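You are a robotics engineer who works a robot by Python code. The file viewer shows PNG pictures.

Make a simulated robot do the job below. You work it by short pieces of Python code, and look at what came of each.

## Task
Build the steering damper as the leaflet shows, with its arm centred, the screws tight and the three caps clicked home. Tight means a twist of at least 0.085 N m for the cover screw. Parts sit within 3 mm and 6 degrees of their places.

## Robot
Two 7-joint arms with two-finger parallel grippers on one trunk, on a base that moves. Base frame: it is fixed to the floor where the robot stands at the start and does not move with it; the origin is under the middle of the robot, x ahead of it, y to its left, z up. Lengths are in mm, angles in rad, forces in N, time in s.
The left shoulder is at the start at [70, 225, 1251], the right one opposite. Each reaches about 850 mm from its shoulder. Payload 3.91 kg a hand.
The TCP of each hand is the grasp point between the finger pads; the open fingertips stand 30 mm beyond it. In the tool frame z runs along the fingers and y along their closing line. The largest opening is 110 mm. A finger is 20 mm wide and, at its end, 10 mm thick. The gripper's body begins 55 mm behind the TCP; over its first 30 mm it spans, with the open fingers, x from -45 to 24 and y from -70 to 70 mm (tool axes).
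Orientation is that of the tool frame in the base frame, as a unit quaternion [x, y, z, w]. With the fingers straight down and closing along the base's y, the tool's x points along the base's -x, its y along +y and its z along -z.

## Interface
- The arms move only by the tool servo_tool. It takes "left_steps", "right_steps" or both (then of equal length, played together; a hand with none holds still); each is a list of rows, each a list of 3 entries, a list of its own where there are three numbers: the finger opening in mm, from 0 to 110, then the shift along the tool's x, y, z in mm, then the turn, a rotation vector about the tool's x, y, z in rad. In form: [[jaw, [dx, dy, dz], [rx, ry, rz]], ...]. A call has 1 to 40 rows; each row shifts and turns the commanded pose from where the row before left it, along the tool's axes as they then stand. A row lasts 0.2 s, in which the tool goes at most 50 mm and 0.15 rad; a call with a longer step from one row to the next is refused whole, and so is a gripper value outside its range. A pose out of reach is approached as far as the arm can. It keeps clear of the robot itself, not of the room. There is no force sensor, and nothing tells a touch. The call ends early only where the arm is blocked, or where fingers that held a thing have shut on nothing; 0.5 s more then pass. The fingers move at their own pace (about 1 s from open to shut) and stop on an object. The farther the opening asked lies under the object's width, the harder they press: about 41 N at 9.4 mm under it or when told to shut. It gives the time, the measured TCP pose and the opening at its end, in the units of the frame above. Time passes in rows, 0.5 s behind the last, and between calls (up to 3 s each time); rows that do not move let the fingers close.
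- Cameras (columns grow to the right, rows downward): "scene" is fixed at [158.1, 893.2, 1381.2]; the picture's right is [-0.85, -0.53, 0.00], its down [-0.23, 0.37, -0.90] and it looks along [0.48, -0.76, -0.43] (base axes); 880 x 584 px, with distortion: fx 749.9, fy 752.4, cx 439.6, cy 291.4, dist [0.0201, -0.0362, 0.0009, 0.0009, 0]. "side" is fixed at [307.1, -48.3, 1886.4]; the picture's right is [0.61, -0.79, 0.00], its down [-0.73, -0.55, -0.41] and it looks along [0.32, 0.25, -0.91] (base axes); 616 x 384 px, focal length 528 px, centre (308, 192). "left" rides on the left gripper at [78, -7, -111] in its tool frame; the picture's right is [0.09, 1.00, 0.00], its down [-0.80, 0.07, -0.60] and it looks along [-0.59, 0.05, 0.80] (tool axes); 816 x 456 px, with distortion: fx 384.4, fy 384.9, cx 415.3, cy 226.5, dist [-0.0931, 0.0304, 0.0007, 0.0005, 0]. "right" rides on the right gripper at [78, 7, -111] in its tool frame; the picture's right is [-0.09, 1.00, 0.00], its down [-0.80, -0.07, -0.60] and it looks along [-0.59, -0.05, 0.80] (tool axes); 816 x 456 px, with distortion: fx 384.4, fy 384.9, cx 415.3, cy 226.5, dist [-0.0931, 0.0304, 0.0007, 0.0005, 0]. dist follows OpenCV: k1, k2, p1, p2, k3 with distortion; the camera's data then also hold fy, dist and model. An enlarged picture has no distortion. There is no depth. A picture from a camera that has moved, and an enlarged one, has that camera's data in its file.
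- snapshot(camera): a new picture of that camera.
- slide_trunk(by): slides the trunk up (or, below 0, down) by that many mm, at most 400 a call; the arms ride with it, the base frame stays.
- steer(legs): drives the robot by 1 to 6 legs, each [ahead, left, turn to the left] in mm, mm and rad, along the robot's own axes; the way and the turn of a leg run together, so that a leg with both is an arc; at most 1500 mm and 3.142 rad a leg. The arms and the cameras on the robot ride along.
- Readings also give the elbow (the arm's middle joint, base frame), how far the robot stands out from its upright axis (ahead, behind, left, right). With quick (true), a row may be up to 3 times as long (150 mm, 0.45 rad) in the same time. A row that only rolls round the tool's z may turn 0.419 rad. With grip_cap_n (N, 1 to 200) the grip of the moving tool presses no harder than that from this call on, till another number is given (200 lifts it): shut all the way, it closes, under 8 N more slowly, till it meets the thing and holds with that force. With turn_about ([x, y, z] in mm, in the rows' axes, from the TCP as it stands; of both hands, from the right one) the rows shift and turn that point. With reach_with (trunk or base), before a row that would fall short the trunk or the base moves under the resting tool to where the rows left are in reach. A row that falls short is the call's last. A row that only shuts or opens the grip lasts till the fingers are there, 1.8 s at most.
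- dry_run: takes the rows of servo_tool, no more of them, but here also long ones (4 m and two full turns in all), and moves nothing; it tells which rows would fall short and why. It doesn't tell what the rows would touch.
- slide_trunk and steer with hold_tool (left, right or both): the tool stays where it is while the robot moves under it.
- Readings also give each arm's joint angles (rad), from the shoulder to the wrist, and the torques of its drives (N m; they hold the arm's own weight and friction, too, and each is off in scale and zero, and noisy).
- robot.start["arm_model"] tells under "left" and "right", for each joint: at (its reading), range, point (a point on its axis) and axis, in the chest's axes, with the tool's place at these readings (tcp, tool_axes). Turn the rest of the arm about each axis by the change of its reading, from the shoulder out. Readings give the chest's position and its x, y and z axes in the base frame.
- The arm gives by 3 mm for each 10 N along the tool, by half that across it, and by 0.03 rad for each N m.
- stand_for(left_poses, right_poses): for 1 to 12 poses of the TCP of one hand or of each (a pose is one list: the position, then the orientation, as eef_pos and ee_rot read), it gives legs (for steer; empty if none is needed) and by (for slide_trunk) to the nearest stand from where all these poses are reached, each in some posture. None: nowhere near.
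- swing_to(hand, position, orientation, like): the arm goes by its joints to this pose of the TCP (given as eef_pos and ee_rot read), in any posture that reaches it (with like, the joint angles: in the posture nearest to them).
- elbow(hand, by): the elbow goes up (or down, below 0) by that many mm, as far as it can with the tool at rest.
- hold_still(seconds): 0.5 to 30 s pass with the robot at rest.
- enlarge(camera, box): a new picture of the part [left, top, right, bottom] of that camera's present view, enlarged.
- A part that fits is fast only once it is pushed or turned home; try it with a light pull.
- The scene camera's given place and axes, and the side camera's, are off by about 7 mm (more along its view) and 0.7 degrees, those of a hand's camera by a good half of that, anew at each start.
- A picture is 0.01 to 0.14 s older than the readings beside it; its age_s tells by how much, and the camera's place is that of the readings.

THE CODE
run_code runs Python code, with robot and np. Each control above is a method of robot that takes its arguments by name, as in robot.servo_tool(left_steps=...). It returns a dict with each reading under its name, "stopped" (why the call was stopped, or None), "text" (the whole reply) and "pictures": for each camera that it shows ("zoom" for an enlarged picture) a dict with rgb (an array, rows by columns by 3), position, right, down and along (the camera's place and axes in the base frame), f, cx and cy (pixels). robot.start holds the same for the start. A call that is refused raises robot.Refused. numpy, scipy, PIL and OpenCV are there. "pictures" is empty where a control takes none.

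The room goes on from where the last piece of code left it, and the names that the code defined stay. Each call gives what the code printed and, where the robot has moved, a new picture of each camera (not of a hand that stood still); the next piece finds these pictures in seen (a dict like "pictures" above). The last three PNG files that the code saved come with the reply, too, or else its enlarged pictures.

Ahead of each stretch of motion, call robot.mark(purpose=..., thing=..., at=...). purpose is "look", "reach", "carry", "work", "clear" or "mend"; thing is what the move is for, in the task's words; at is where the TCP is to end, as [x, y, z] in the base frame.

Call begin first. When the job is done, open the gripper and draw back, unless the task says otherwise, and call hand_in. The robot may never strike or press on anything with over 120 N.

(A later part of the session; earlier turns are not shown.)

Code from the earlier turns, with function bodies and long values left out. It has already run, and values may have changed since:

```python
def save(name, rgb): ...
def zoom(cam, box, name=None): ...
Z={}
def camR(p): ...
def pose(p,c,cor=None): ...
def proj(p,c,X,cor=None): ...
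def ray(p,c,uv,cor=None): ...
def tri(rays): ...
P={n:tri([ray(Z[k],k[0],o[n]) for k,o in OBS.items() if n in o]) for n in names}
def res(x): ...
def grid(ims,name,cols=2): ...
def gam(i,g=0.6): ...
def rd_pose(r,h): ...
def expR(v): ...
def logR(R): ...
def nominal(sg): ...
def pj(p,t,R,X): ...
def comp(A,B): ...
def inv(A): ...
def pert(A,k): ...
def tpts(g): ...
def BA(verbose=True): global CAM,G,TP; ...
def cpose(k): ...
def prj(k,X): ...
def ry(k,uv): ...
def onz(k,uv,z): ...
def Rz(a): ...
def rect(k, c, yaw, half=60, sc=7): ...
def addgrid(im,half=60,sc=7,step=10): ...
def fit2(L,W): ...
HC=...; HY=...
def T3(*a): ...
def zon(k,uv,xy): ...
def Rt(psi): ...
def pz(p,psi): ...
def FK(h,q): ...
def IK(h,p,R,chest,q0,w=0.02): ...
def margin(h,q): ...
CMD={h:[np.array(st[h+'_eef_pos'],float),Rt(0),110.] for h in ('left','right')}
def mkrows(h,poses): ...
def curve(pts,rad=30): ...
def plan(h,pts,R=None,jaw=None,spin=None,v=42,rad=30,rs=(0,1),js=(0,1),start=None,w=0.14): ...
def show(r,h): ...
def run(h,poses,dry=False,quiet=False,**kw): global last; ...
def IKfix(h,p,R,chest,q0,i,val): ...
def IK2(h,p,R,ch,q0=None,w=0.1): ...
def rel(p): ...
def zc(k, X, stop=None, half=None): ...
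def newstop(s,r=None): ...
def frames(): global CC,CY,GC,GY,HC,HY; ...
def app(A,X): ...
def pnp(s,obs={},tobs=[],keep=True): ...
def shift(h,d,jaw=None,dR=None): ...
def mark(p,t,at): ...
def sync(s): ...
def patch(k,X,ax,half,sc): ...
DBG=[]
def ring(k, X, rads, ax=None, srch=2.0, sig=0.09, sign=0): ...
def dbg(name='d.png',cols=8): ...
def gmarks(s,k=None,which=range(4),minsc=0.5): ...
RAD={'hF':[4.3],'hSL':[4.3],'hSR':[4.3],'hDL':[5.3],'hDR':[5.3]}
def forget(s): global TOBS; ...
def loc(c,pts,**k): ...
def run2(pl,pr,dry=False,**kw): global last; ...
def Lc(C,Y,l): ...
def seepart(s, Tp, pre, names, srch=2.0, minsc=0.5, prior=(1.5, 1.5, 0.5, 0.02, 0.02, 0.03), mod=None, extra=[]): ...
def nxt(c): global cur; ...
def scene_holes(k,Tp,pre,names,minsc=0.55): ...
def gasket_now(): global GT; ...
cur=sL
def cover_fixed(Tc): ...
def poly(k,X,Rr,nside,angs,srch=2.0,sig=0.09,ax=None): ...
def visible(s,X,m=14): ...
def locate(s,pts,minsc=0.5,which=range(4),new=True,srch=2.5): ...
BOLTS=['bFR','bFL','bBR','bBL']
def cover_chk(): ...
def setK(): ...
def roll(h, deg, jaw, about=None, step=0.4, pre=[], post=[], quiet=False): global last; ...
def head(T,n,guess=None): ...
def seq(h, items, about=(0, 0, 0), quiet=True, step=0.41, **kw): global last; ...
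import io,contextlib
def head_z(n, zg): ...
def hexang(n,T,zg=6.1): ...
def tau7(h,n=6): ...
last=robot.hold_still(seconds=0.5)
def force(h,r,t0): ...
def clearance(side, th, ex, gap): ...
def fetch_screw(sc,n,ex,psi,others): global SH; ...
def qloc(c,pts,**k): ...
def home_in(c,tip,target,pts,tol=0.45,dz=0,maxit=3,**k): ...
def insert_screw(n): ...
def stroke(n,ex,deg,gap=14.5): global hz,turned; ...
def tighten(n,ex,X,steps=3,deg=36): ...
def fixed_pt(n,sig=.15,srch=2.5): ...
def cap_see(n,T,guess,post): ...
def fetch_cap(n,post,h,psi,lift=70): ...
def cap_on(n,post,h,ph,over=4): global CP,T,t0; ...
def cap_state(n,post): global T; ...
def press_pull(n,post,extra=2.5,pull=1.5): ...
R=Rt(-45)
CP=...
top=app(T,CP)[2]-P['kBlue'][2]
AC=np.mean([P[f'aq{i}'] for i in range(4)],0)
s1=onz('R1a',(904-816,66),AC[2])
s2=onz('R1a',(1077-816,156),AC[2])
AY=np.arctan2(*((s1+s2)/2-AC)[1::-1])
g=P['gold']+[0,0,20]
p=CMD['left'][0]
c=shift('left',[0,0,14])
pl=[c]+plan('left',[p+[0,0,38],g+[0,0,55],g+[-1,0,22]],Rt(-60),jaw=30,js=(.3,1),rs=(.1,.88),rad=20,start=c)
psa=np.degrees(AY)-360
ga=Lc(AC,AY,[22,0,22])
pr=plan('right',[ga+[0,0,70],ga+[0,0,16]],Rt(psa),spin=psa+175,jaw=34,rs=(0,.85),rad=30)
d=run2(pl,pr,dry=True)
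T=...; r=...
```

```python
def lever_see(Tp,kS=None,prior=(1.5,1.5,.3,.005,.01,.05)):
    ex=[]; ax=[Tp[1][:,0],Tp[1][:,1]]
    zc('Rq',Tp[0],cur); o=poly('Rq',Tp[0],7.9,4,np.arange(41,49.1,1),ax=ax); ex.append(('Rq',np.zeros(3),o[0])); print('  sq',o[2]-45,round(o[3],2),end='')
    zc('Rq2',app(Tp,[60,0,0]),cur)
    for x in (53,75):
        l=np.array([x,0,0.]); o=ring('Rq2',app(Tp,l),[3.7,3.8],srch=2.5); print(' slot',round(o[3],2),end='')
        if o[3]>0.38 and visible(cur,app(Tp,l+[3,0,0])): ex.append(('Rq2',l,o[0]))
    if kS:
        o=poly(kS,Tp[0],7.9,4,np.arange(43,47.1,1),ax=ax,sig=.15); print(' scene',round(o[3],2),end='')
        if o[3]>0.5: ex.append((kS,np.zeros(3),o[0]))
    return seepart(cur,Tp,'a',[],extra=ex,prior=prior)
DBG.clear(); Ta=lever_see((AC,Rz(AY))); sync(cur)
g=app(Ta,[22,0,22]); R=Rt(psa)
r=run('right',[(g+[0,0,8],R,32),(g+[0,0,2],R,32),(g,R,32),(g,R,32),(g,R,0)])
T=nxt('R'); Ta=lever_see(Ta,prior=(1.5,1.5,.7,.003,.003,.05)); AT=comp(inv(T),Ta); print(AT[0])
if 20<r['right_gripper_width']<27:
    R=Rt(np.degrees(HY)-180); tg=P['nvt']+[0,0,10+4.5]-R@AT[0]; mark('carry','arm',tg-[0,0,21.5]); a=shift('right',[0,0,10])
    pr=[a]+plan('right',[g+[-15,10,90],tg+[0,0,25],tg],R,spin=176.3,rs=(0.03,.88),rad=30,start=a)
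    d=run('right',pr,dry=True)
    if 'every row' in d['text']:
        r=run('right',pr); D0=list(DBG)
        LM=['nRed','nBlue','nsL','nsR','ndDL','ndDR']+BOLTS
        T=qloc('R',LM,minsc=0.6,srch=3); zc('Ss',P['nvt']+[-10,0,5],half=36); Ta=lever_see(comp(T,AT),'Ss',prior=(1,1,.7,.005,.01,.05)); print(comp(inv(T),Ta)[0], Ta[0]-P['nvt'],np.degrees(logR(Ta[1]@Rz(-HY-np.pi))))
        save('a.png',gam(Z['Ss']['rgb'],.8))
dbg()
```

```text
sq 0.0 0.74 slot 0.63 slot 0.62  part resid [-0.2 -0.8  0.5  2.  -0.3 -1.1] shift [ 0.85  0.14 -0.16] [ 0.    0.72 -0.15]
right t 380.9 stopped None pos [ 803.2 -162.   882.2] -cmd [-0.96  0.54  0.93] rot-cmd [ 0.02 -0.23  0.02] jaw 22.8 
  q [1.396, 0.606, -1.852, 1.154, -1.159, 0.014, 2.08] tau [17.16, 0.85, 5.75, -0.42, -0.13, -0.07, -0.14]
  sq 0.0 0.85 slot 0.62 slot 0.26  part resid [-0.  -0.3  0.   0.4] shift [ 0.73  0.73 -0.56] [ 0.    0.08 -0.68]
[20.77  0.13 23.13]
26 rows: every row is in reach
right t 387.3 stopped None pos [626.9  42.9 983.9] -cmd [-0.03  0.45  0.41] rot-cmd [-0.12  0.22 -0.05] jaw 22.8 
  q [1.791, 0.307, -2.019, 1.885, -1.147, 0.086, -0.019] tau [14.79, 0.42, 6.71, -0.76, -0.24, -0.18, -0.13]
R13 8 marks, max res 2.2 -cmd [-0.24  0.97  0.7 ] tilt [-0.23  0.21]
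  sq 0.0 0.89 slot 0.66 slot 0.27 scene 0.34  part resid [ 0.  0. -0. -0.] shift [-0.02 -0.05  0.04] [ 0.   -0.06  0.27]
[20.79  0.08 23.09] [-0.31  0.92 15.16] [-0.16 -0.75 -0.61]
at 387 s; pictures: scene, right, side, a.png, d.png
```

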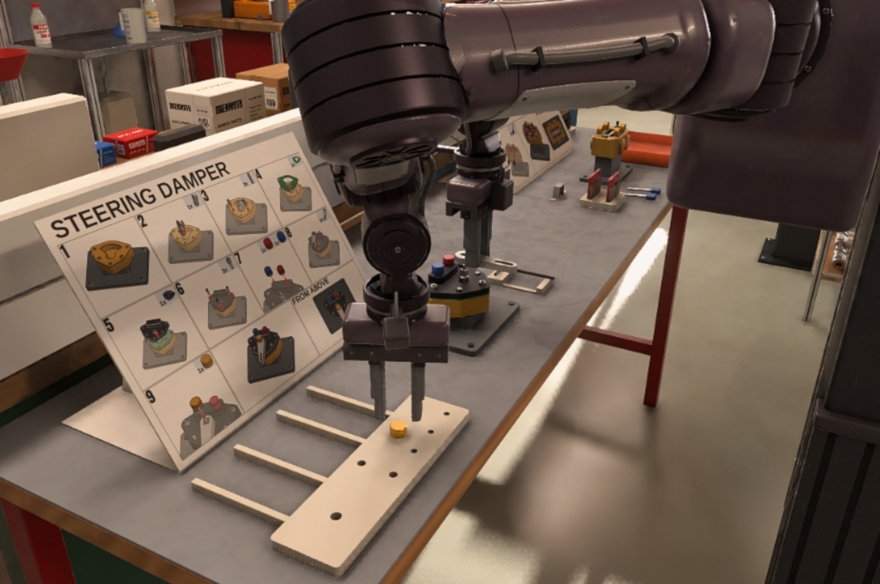

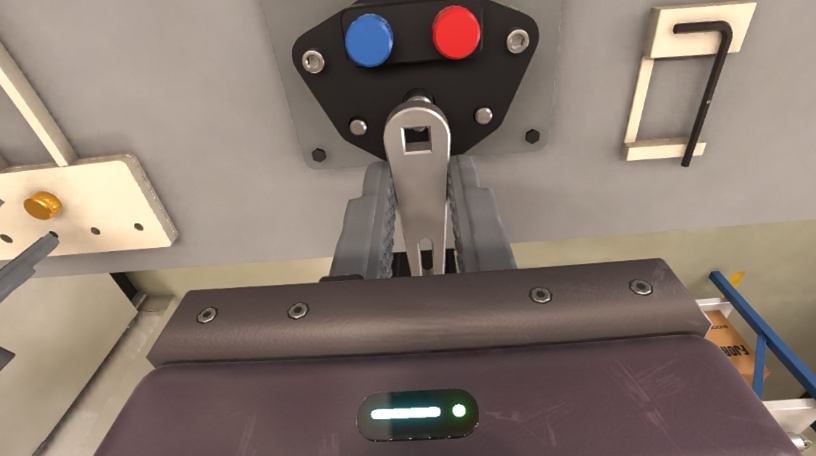

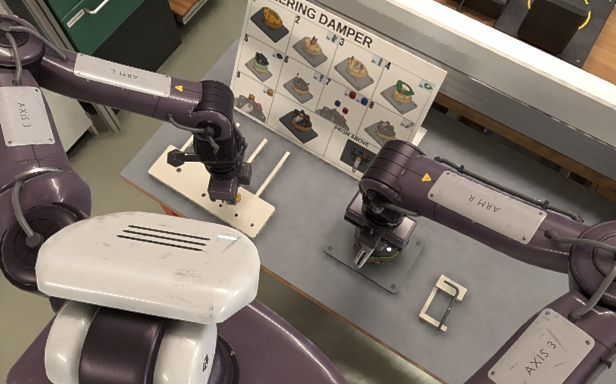

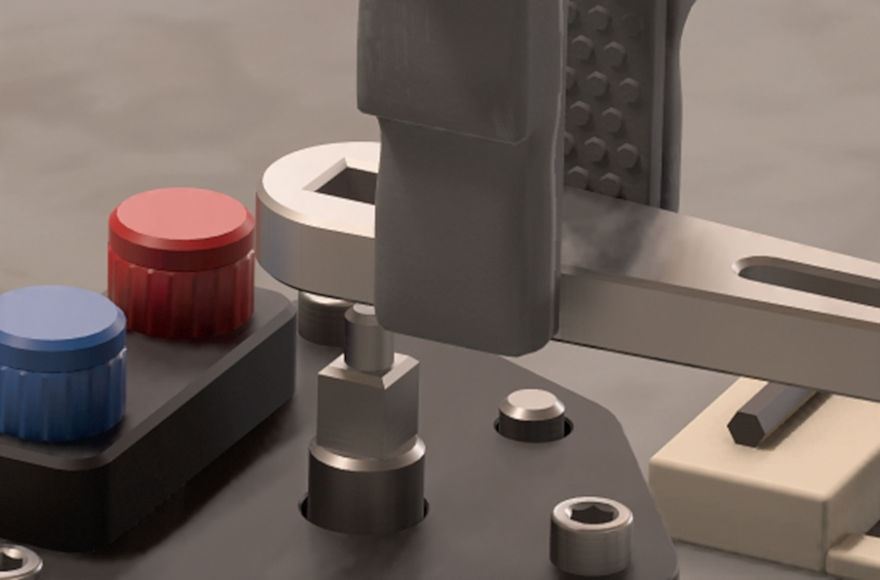

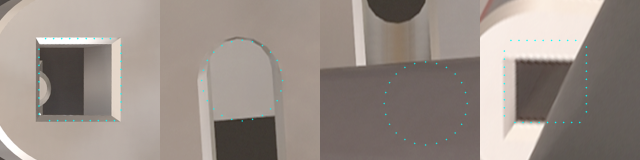

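```python
ex=[('Rq',np.zeros(3),prj('Rq',Ta[0])),('Rq2',np.array([53,0,0.]),prj('Rq2',app(Ta,[53,0,0]))),('Ss',np.array([-5.58,-5.58,0]),np.array([303,189.])),('Ss',np.array([-5.58,5.58,0]),np.array([347,158.]))]
Ta=seepart(cur,Ta,'a',[],extra=ex,prior=(2,2,2,.005,.02,.05)); AT=comp(inv(T),Ta); print(AT[0],Ta[0]-P['nvt'],np.degrees(logR(Ta[1]@Rz(-HY-np.pi))))
o=ring('Tc',P['nvt'],[2.0],sig=.15); print('pin now',o[1]-P['nvt'],np.array(zon('Ss',(369,340),P['nvt'])))
sync(cur); p,R,j=CMD['right']; dyaw=-logR(Ta[1]@Rz(-HY-np.pi))[2]; R2=Rz(dyaw)@R
tg=P['nvt']+[0,0,10-4.5]-R2@AT[0]
r=run('right',[(tg+[0,0,7],R2,0),(tg+[0,0,3.5],R2,0),(tg,R2,0)],quiet=True)
T=qloc('R',LM,minsc=0.6); Ta=comp(T,AT); zc('Rq',Ta[0],cur); o=ring('Rq',P['nvt'],[2.0]); print('hole - pin',Ta[0]-P['nvt'],Ta[0]-o[1],o[3]); dbg()
```

```text
part resid [ 0.2  0.1 -0.1  0.   0.6  0.9 -0.9 -0.7] shift [-0.51  0.05  1.14] [-0.09  0.57 -0.05]
[21.28  0.14 21.94] [ 0.19  0.91 16.31] [-0.03 -1.31 -0.66]
pin now [0. 0. 0.] [941.46  -0.06]
R14 7 marks, max res 2.3 -cmd [-0.78 -0.36 -0.32] tilt [-0.21 -0.01]
hole - pin [-0.7  -0.28  5.26] [-0.65 -0.28  5.26] 0.5954130459139231
at 388 s; pictures: scene, right, side, d.png
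```

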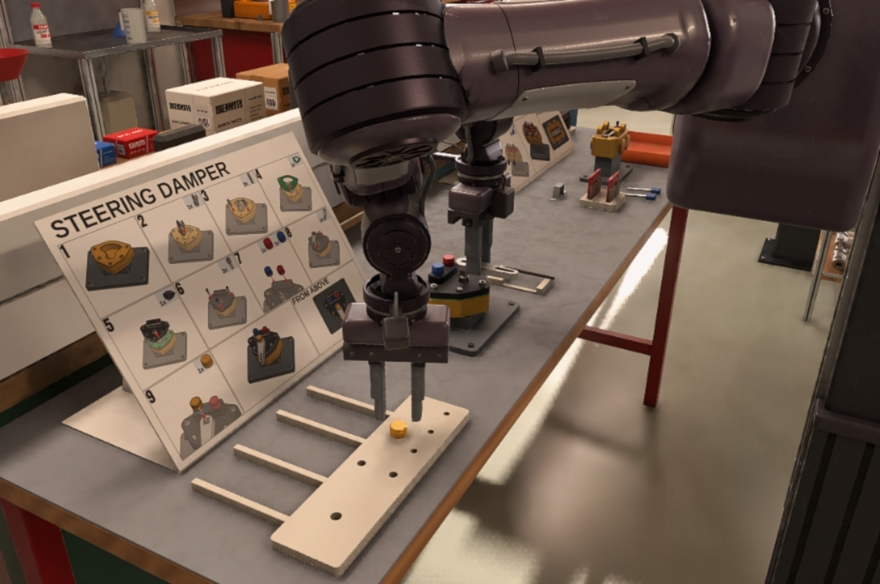

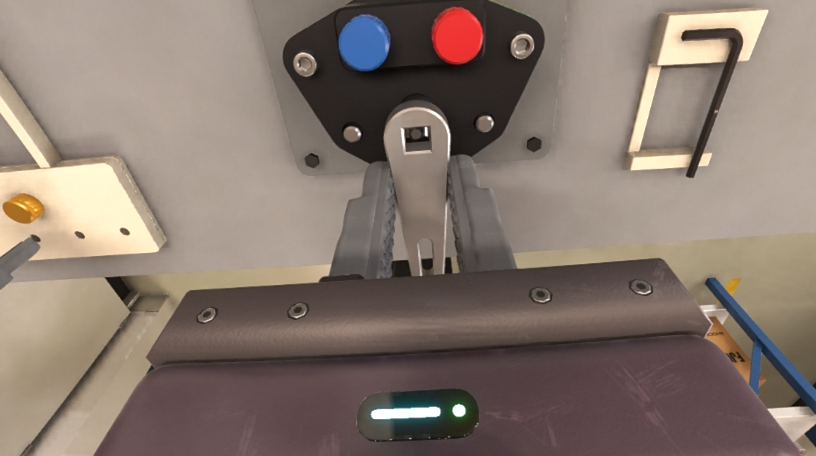

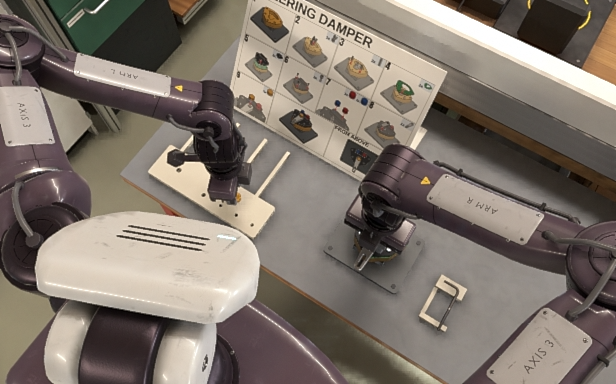

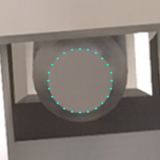

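```python
sync(cur); p,R,j=CMD['right']; t0=np.array(last['right_joint torques']); mark('work','arm',p+[0.7,0.1,-12.3])
r=run('right',[(p+[0.7,y,-d],R,0) for y,d in ((.2,1),(.2,2.5),(.2,4.5),(.1,7.5),(0,10.5),(0,12.5),(0,14))],quiet=True)
T=qloc('R',LM,minsc=0.6); Ta=lever_see(comp(T,AT),prior=(1,1,.2,.005,.005,.05)); print(Ta[0]-P['nvt'],Ta[0]-HC,np.degrees(logR(Ta[1]@Rz(-HY-np.pi))),(1000*force('right',r,t0)).round(0))
DBG.clear(); save('a.png',gam(zc('Ss',P['nvt']+[-15,0,-10],half=40),.8))
```

```text
R15 8 marks, max res 2.5 -cmd [0.4  0.21 1.1 ] tilt [-0.15 -0.08]
  sq 0.0 0.85 slot 0.65 slot 0.24  part resid [-0.  -0.3  0.   0.4] shift [ 0.01 -0.   -0.06] [ 0.    0.24 -0.25]
[ 0.42 -0.07 -7.67] [ 0.01  0.57 30.5 ] [ 0.09 -1.84 -0.1 ] [-1. -1. -5.]
at 390 s; pictures: scene, right, side, a.png
```

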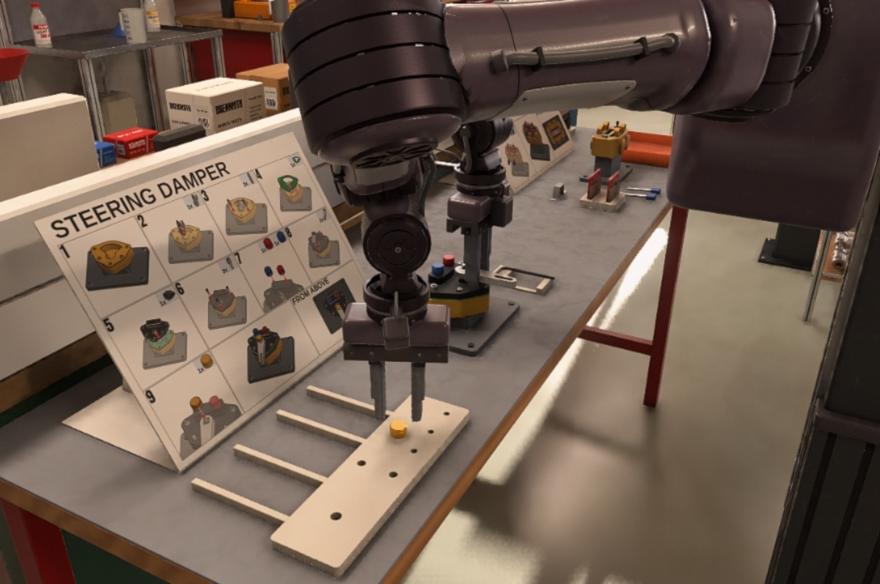

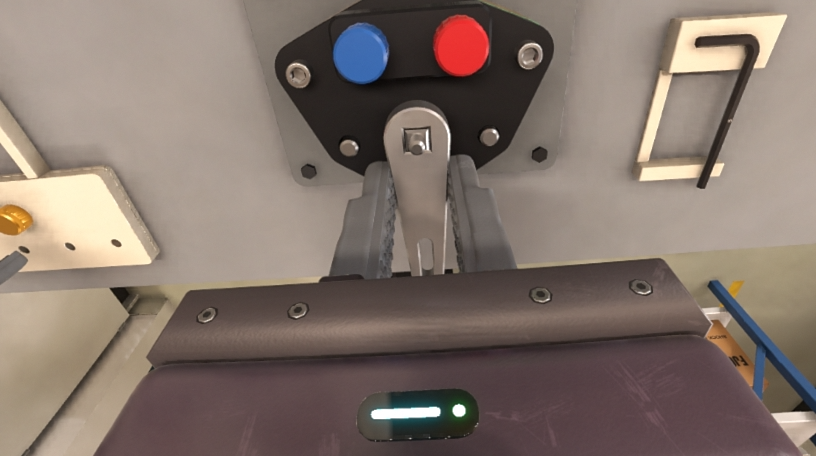

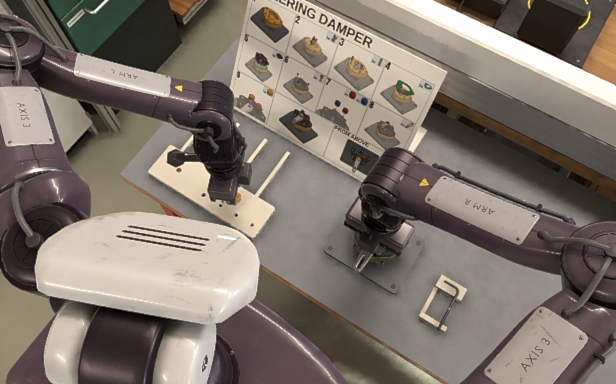

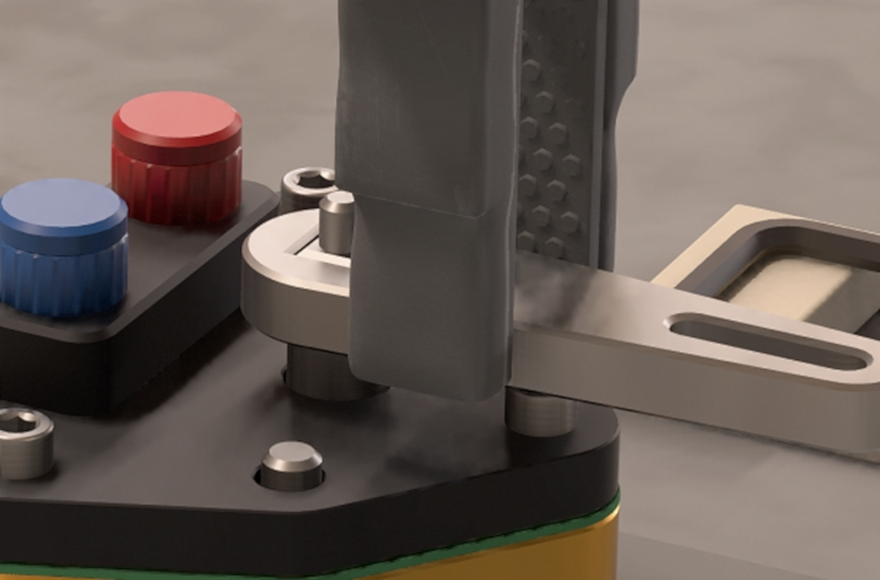

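```python
mark('clear','arm',[690,-225,1020])
r=seq('right',[('s',np.array([0,0,0.8])),('j',36)])
p=CMD['right'][0]; c=shift('right',[0,0,12])
r=run('right',[c]+plan('right',[p+[0,0,55],[690,-225,1020]],jaw=110,js=(.35,1),rad=22,start=c),quiet=True)
def lever_fixed():
    zc('Tc',HC+[-25,0,30],half=55); zc('Ss',HC+[-32,0,28],half=46); Tp=(HC+[0,0.4,30.7],Rz(HY+np.pi)); ax=[Tp[1][:,0],Tp[1][:,1]]
    grid([gam(Z['Ss']['rgb'],.8)[60:500],gam(Z['Tc']['rgb'],.8)],'a.png')
lever_fixed(); X,s_=fixed_pt('nvt'); dbg()
```

```text
nvt [648.12  43.91 945.8 ] [ 0.48 -0.09 -0.05] [0.02 0.02] 0.59 0.71
at 394 s; pictures: scene, right, side, a.png, d.png
```

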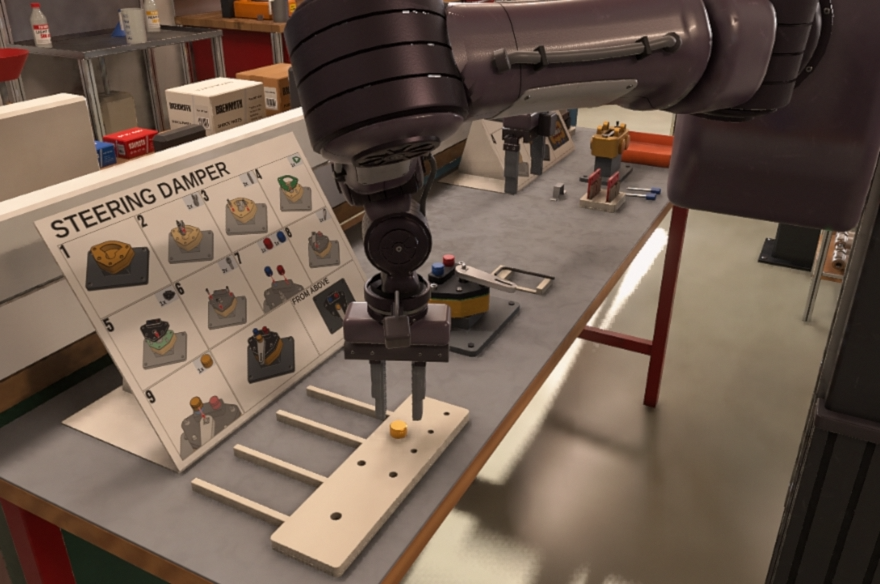

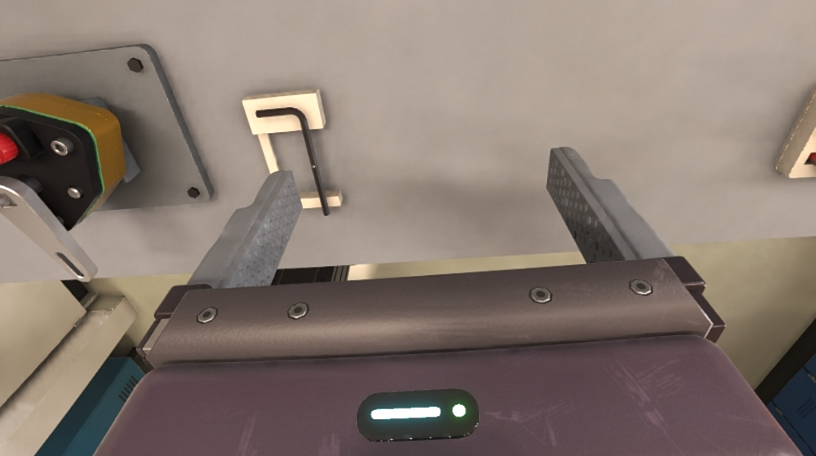

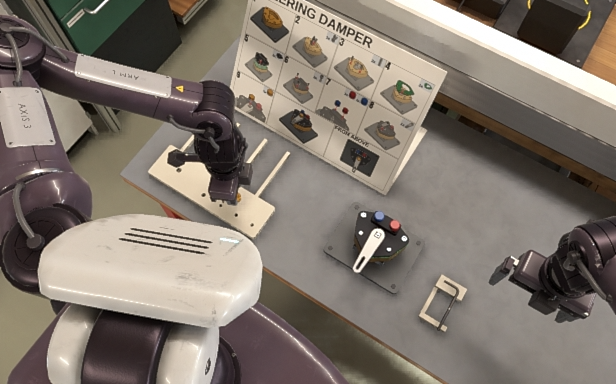

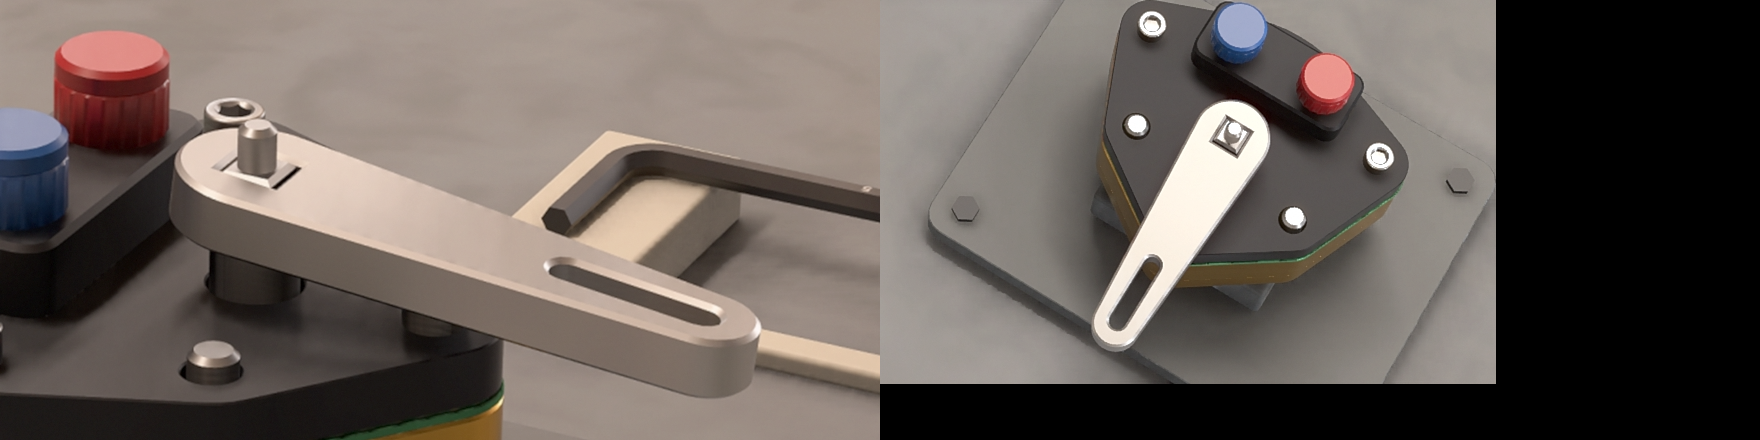

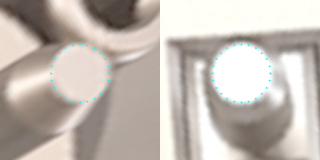

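```python
P['nvt']=X
def lever_pose(uvS,uvT):
    Q=[T3('Ss',a,'Tc',b) for a,b in zip(uvS,uvT)]
    for q,e in Q: print(Rz(-HY)@(q-HC),e)
lever_pose([(568,265+60),(704,316+60)],[(1152-880,265),(1117-880,321)])
T=qloc('L',['gold'],srch=3); print(app(inv(T),P['gold']))
RAD['gold']=[8.6,8.7,8.8,8.9]
LM=['nRed','nBlue','nsL','ndDL']+BOLTS
P['gold_']=P['gold'].copy(); P['gold']=P['gold']+[0,0,1.5]
T,CP=fetch_cap('gold',P['nvt'],14,-68,lift=75)
```

```text
[-52.17   0.73  26.15] [0.16 0.16]
[-74.31   1.01  22.93] [0.02 0.02]
gold:0.81 resid [ 0.5 -0.2  0.   0.7 -0.2  0.3 -0.3 -0.2 -0.6 -0.3]
L100 [560.   333.5  919.25] sd [0.29 0.07 0.33] | -read [-0.6   0.8   0.75] [ 0.1  -0.04  0.07] | -cmd [-1.    0.17  2.45] [ 0.45 -0.11  0.07] | tilt [ 0.45 -0.11]
[-1.41  1.39 44.45]
18.1
L101 4 marks, max res 1.7 -cmd [0.85 2.14 3.03] tilt [-0.43  0.18]
  cap top [ 2.11  2.38 20.15] in tool [ 0.43 -0.01 20.88] [0.03 0.03] 0.84 0.85 | hand cam only [ 0.94 -0.05 19.99]
at 399 s; pictures: scene, left, side, a.png, d.png
```

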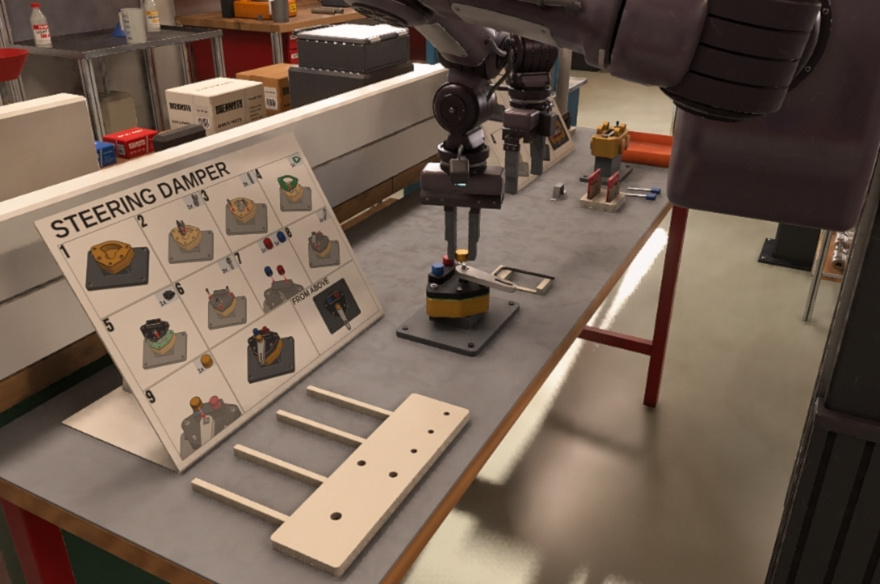

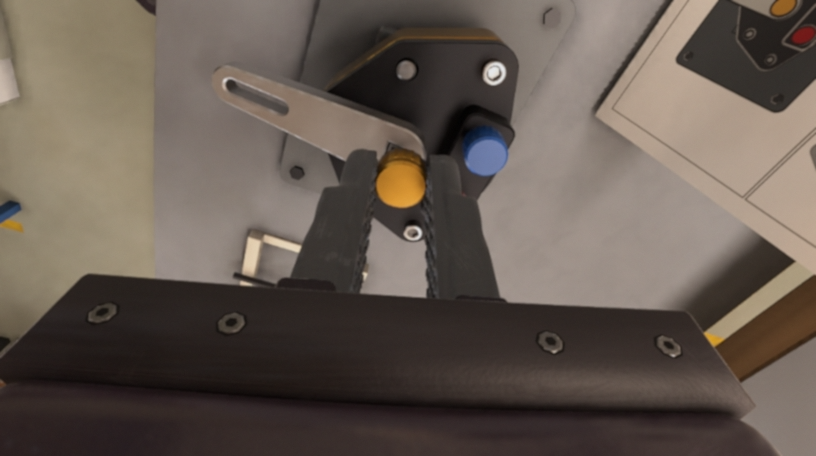

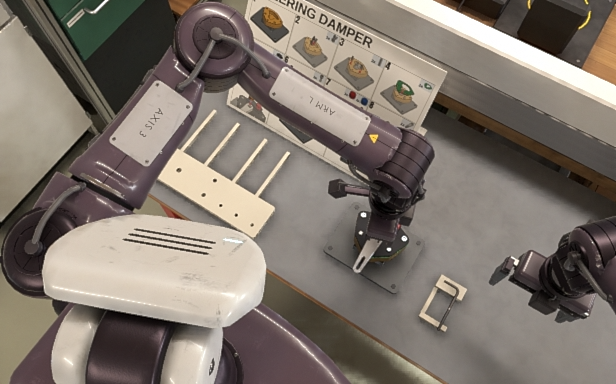

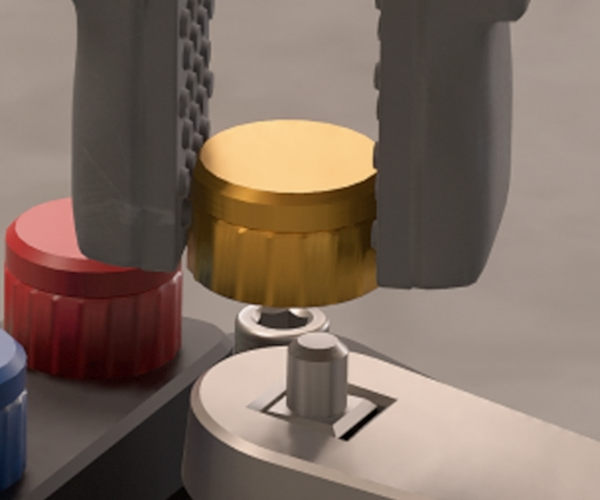

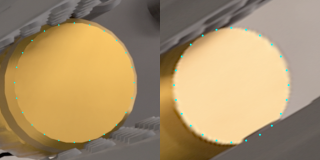

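```python
cap_on('gold',P['nvt'],12,7,over=6)
lever_fixed()
```

```text
cap top [ 2.08  2.35 20.15] in tool [ 0.41 -0.05 20.88] [0.03 0.03] 0.75 0.85 | hand cam only [ 0.4  -0.08 20.88]
L102 5 marks, max res 2.3 -cmd [ 0.32 -0.67  0.06] tilt [-0.38  0.18]
  left over [-0.33  0.64 -0.06]
L103 5 marks, max res 2.2 -cmd [-0.03 -1.15 -0.56] tilt [-0.41  0.18]
  left over [0.35 0.49 0.56]
L104 4 marks, max res 1.7 -cmd [-0.2  -0.35  6.07] tilt [-0.34  0.07]
  cap top [-0.12 -0.18  5.13] in tool [ 0.46 -0.02 20.82] [0.03 0.03] 0.81 0.84 | hand cam only [ 0.41 -0.05 20.88]
  force N [ -0.  -2. -19.]
at 401 s; pictures: scene, left, side, a.png
```

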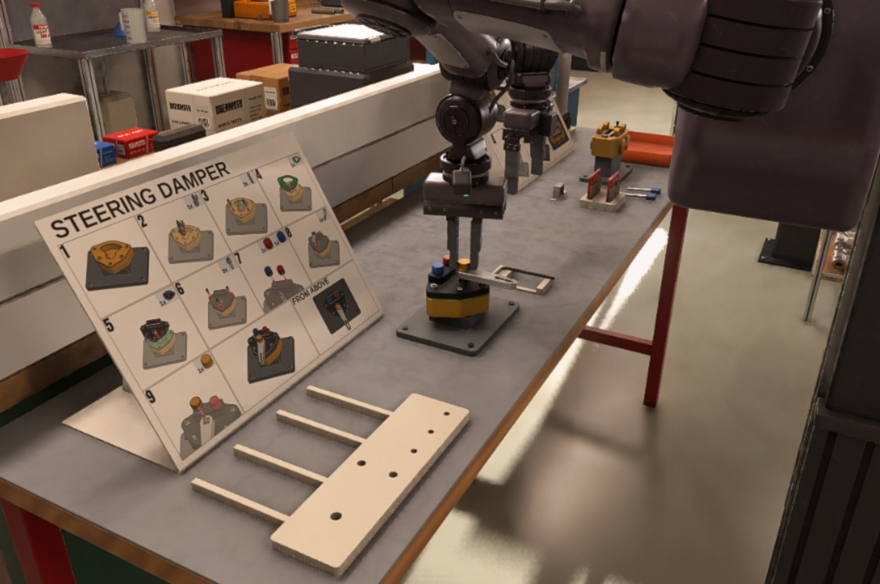

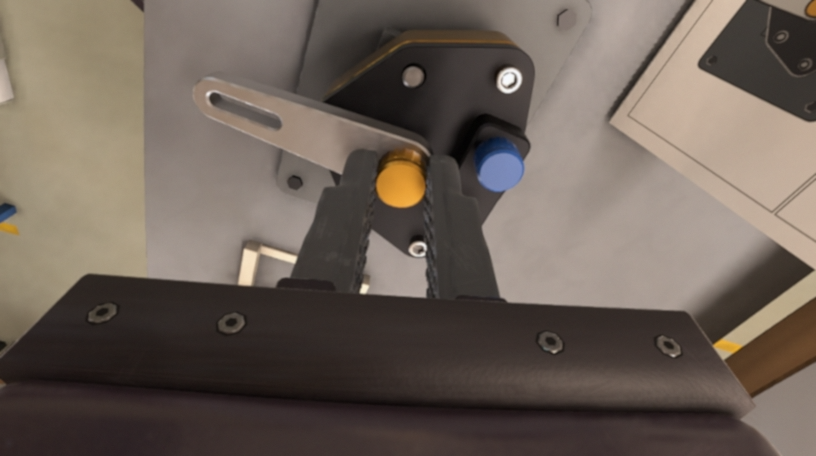

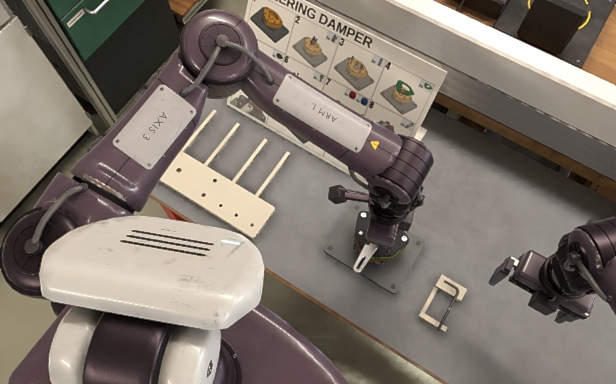

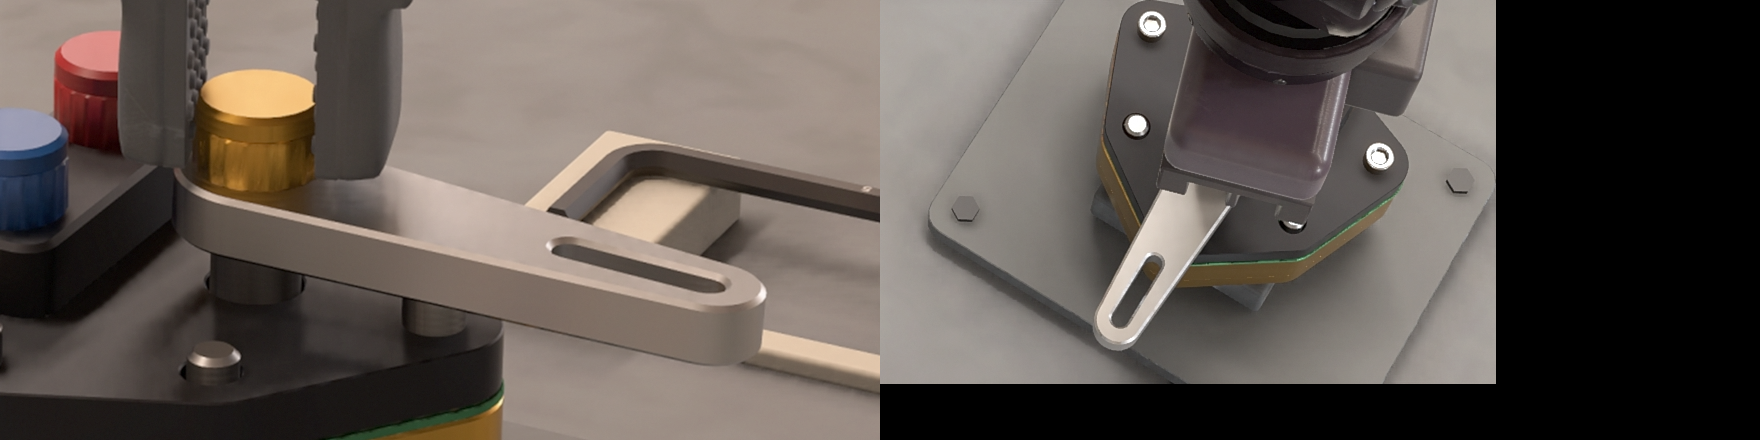

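```python
im0=Z['Ss']['rgb'].copy()
press_pull('gold',P['nvt'],extra=1.5,pull=1.3)
lever_fixed(); im1=Z['Ss']['rgb']
grid([gam(im0,.8)[100:450,100:800],gam(im1,.8)[100:450,100:800]],'a.png')
```

```text
L105 4 marks, max res 1.9 -cmd [-0.12 -0.28 -1.31] tilt [-0.39  0.12]
  cap top [-0.06 -0.15  5.16] in tool [ 0.44 -0.03 20.78] [0.04 0.04] 0.82 0.85 | hand cam only [ 0.37 -0.06 20.88]
  force N [-1.  0. -0.]
at 403 s; pictures: scene, side, a.png
```

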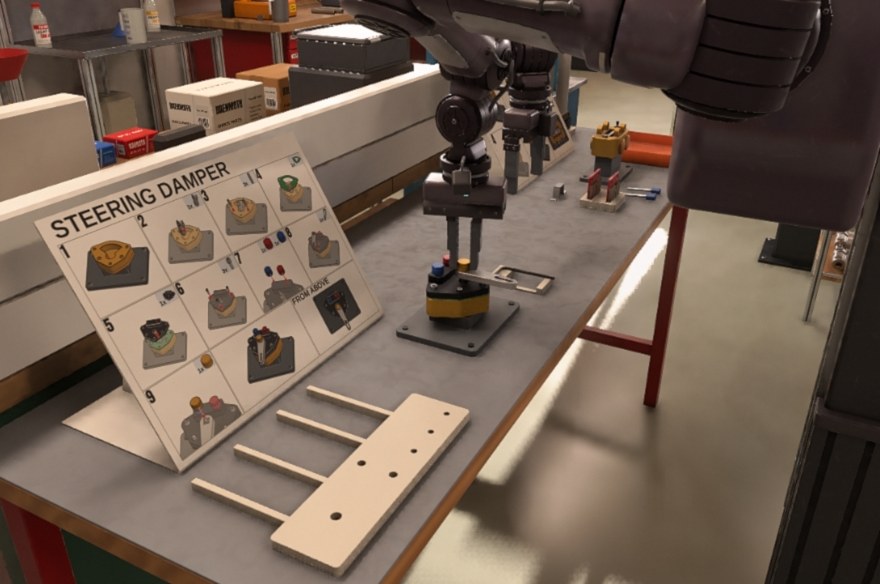

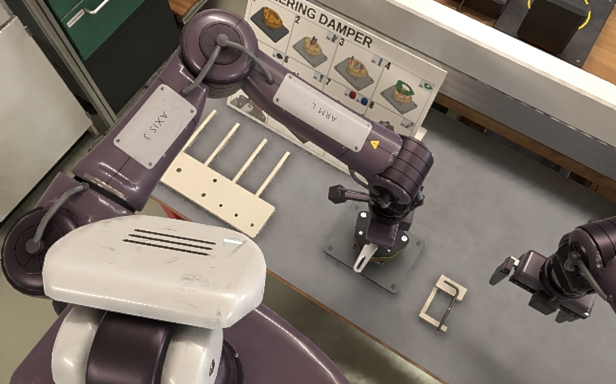

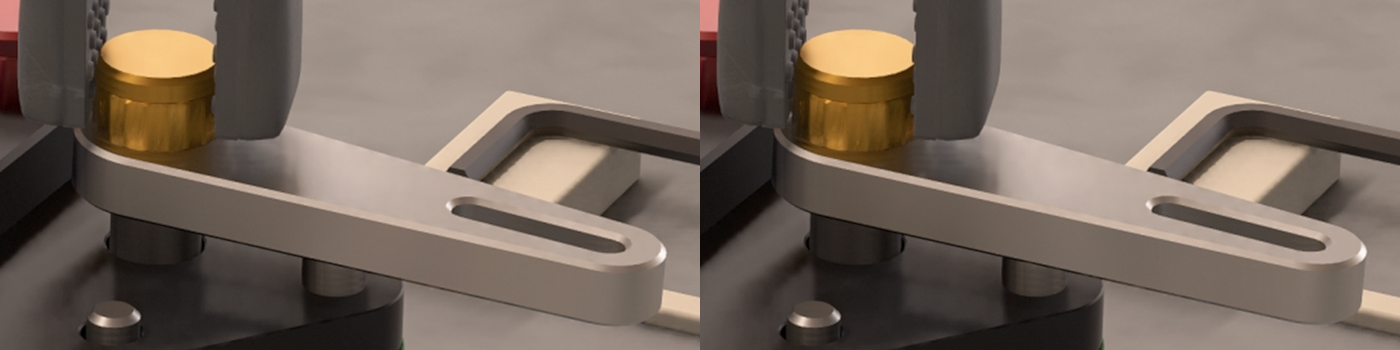

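```python
seq('left',[('s',np.array([0,0,1.5]))]); cap_state('gold',P['nvt'])
lever_fixed(); im1=Z['Ss']['rgb']
grid([gam(im0,.8)[100:450,100:800],gam(im1,.8)[100:450,100:800]],'a.png')
```

```text
L106 4 marks, max res 1.8 -cmd [-0.41 -0.74 -2.46] tilt [-0.38  0.23]
  cap top [-0.36 -0.7   5.37] in tool [ 0.35 -0.04 20.93] [0.03 0.03] 0.83 0.83 | hand cam only [ 0.37 -0.06 20.88]
  force N [-1.  0.  5.]
at 403 s; pictures: scene, side, a.png
```

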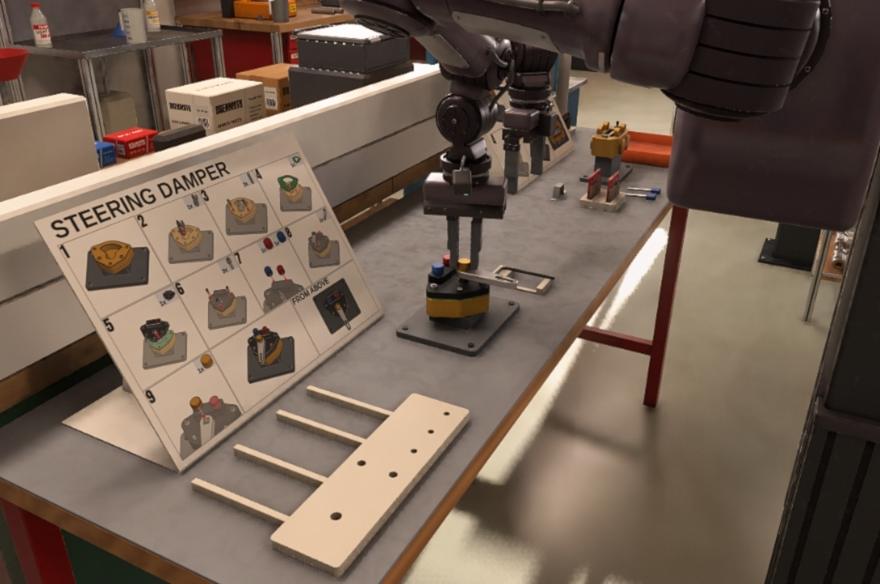

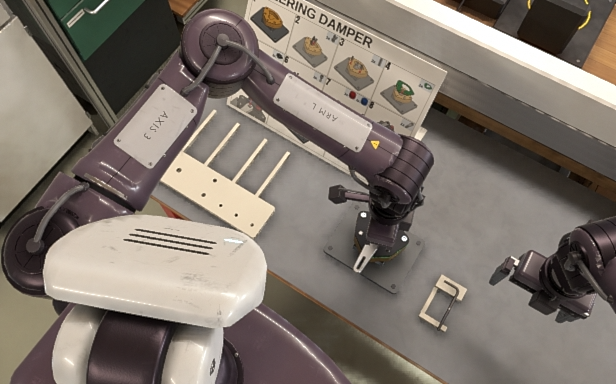

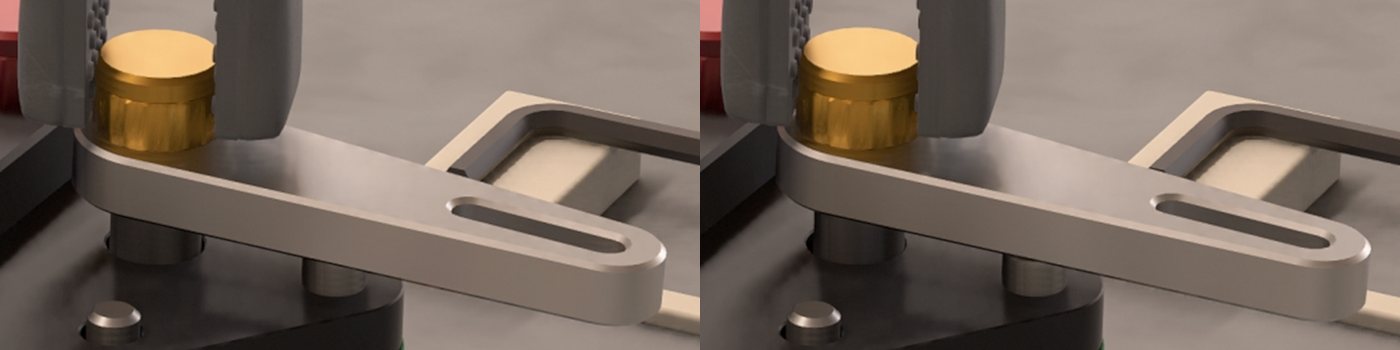

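```python
mark('clear','gold cap',[600,400,1030])
r=seq('left',[('s',np.array([0.2,0.1,-2.6])),('j',27)])
p=CMD['left'][0]; c=shift('left',[0,0,14])
pl=[c]+plan('left',[p+[0,0,55],[640,360,1020]],jaw=110,js=(.25,1),rad=22,start=c)
r=run('left',pl)
lever_fixed(); DBG.clear()
P['nGold']=P['nvt']+[0,0,5.1]; RAD['nGold']=[8.7,8.8]
for n in ('nGold','nRed','nBlue','nsF','nsL','nsR','ndDL','ndDR'):
    with contextlib.redirect_stdout(io.StringIO()): X,s_=fixed_pt(n,srch=1.5)
    print(n,Rz(-HY)@(X-HC),round(s_,2))
DBG.clear(); save('b.png',zc('Sfin',HC+[-15,0,10],half=62))
```

```text
left t 407.1 stopped None pos [ 638.4  360.6 1018.3] -cmd [-1.6  0.6 -1.7] rot-cmd [-0.1  -0.11  0.02] jaw 109.6 
  q [2.019, 0.984, -2.222, 1.95, -1.225, 0.131, 1.211] tau [15.22, -2.11, 6.81, 0.25, -0.08, -0.03, 0.06]
nGold [-0.09  0.62 43.2 ] 0.69
nRed [ 34.01 -17.06  36.51] 0.93
nBlue [34.25 16.93 36.53] 0.85
nsF [-28.57   0.07  16.75] 0.27
nsL [25.89 45.05 17.45] 0.55
nsR [ 26.13 -44.73  17.94] 0.15
ndDL [-8.03 31.16 15.08] 0.72
ndDR [ -8.3  -30.8   14.75] 0.3
at 407 s; pictures: scene, left, side, a.png, b.png
```

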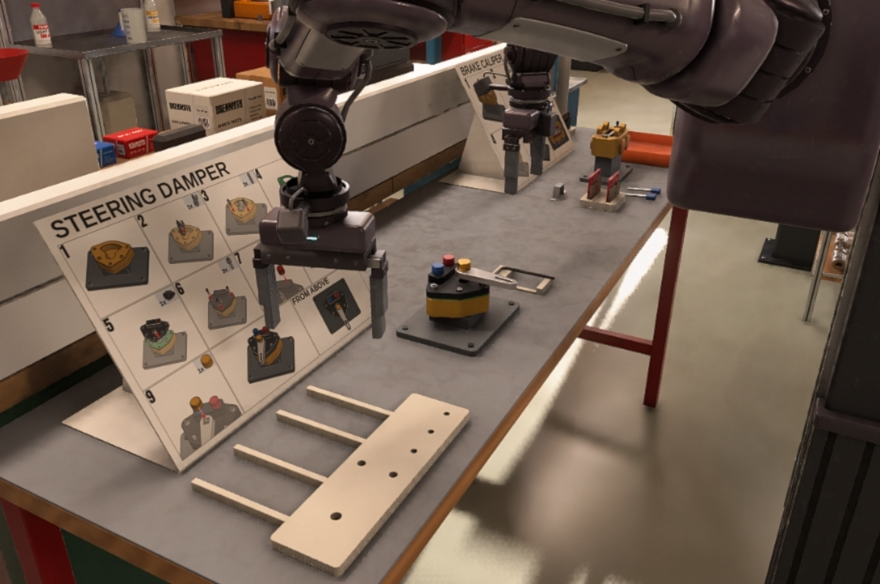

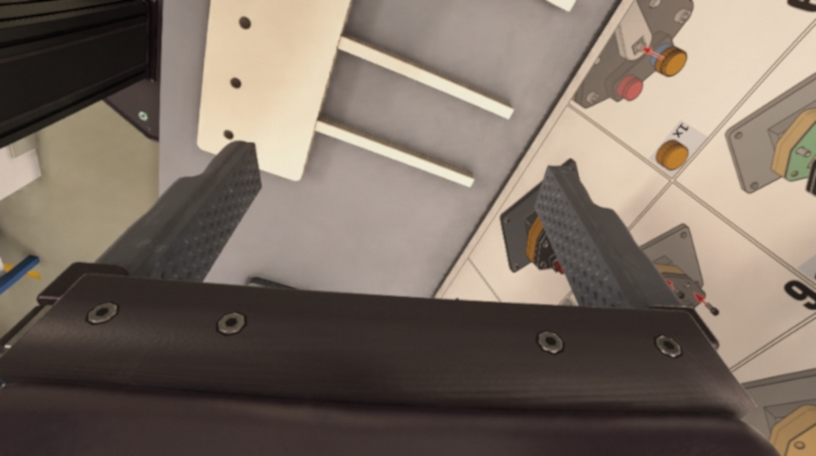

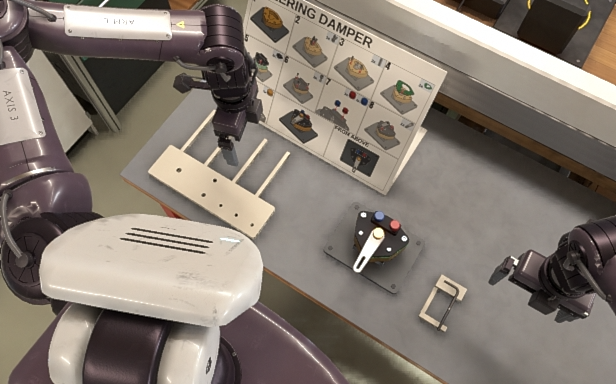

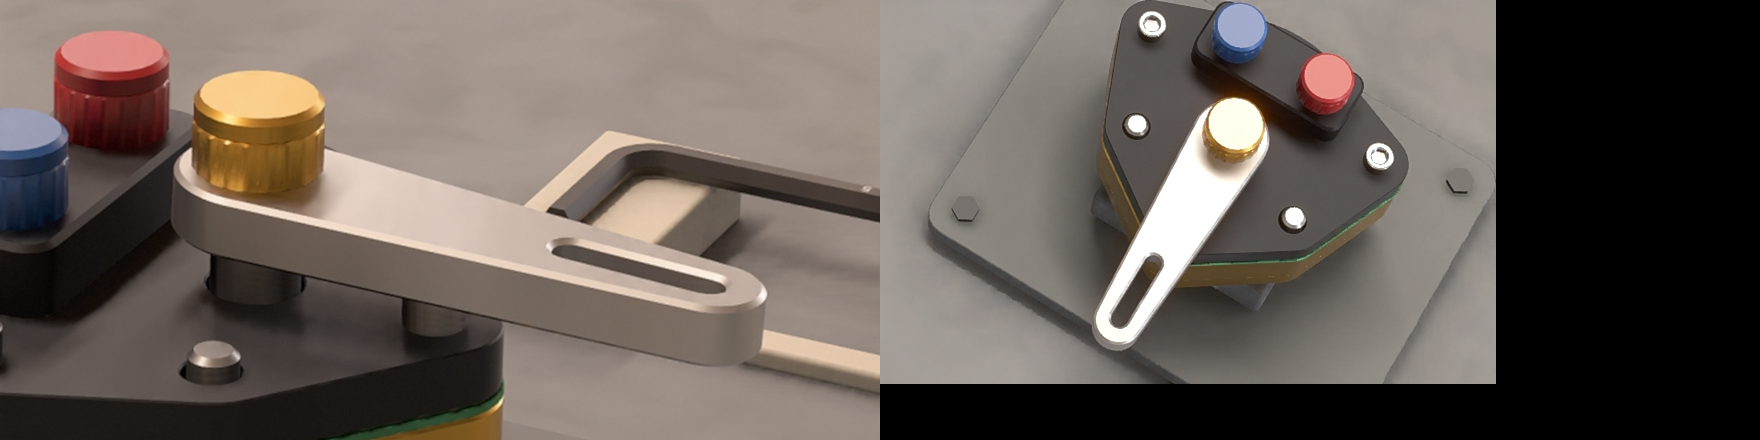

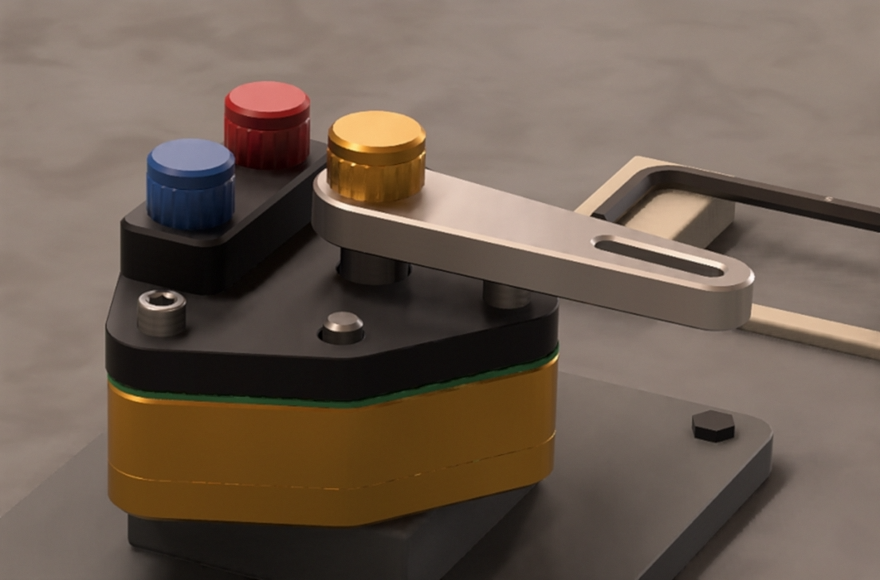

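```python
lever_pose([(571,306),(708,344)],[(272,263),(239,320)])
q=Rz(-HY)@(T3('Ss',(708,344),'Tc',(239,320))[0]-HC); print('heading deg',np.degrees(np.arctan2(q[1]-0.4,-q[0])),'droop deg',np.degrees(np.arctan2(30.8-q[2],-q[0])))
save('a.png',addgrid(gam(rect('Tc',Lc(HC,HY,[-15,0,30]),HY,half=70,sc=4),.8),half=70,sc=4))
```

```text
[-52.59   0.86  29.43] [0.17 0.17]
[-74.76   0.38  27.9 ] [0.3 0.3]
heading deg -0.016618232914786125 droop deg 2.217765256021747
at 407 s; pictures: a.png
```

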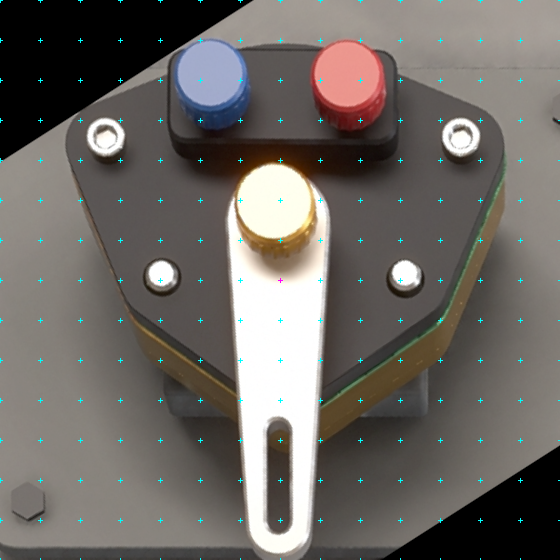

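Request:
hand_in()

```text
Handed in.
```

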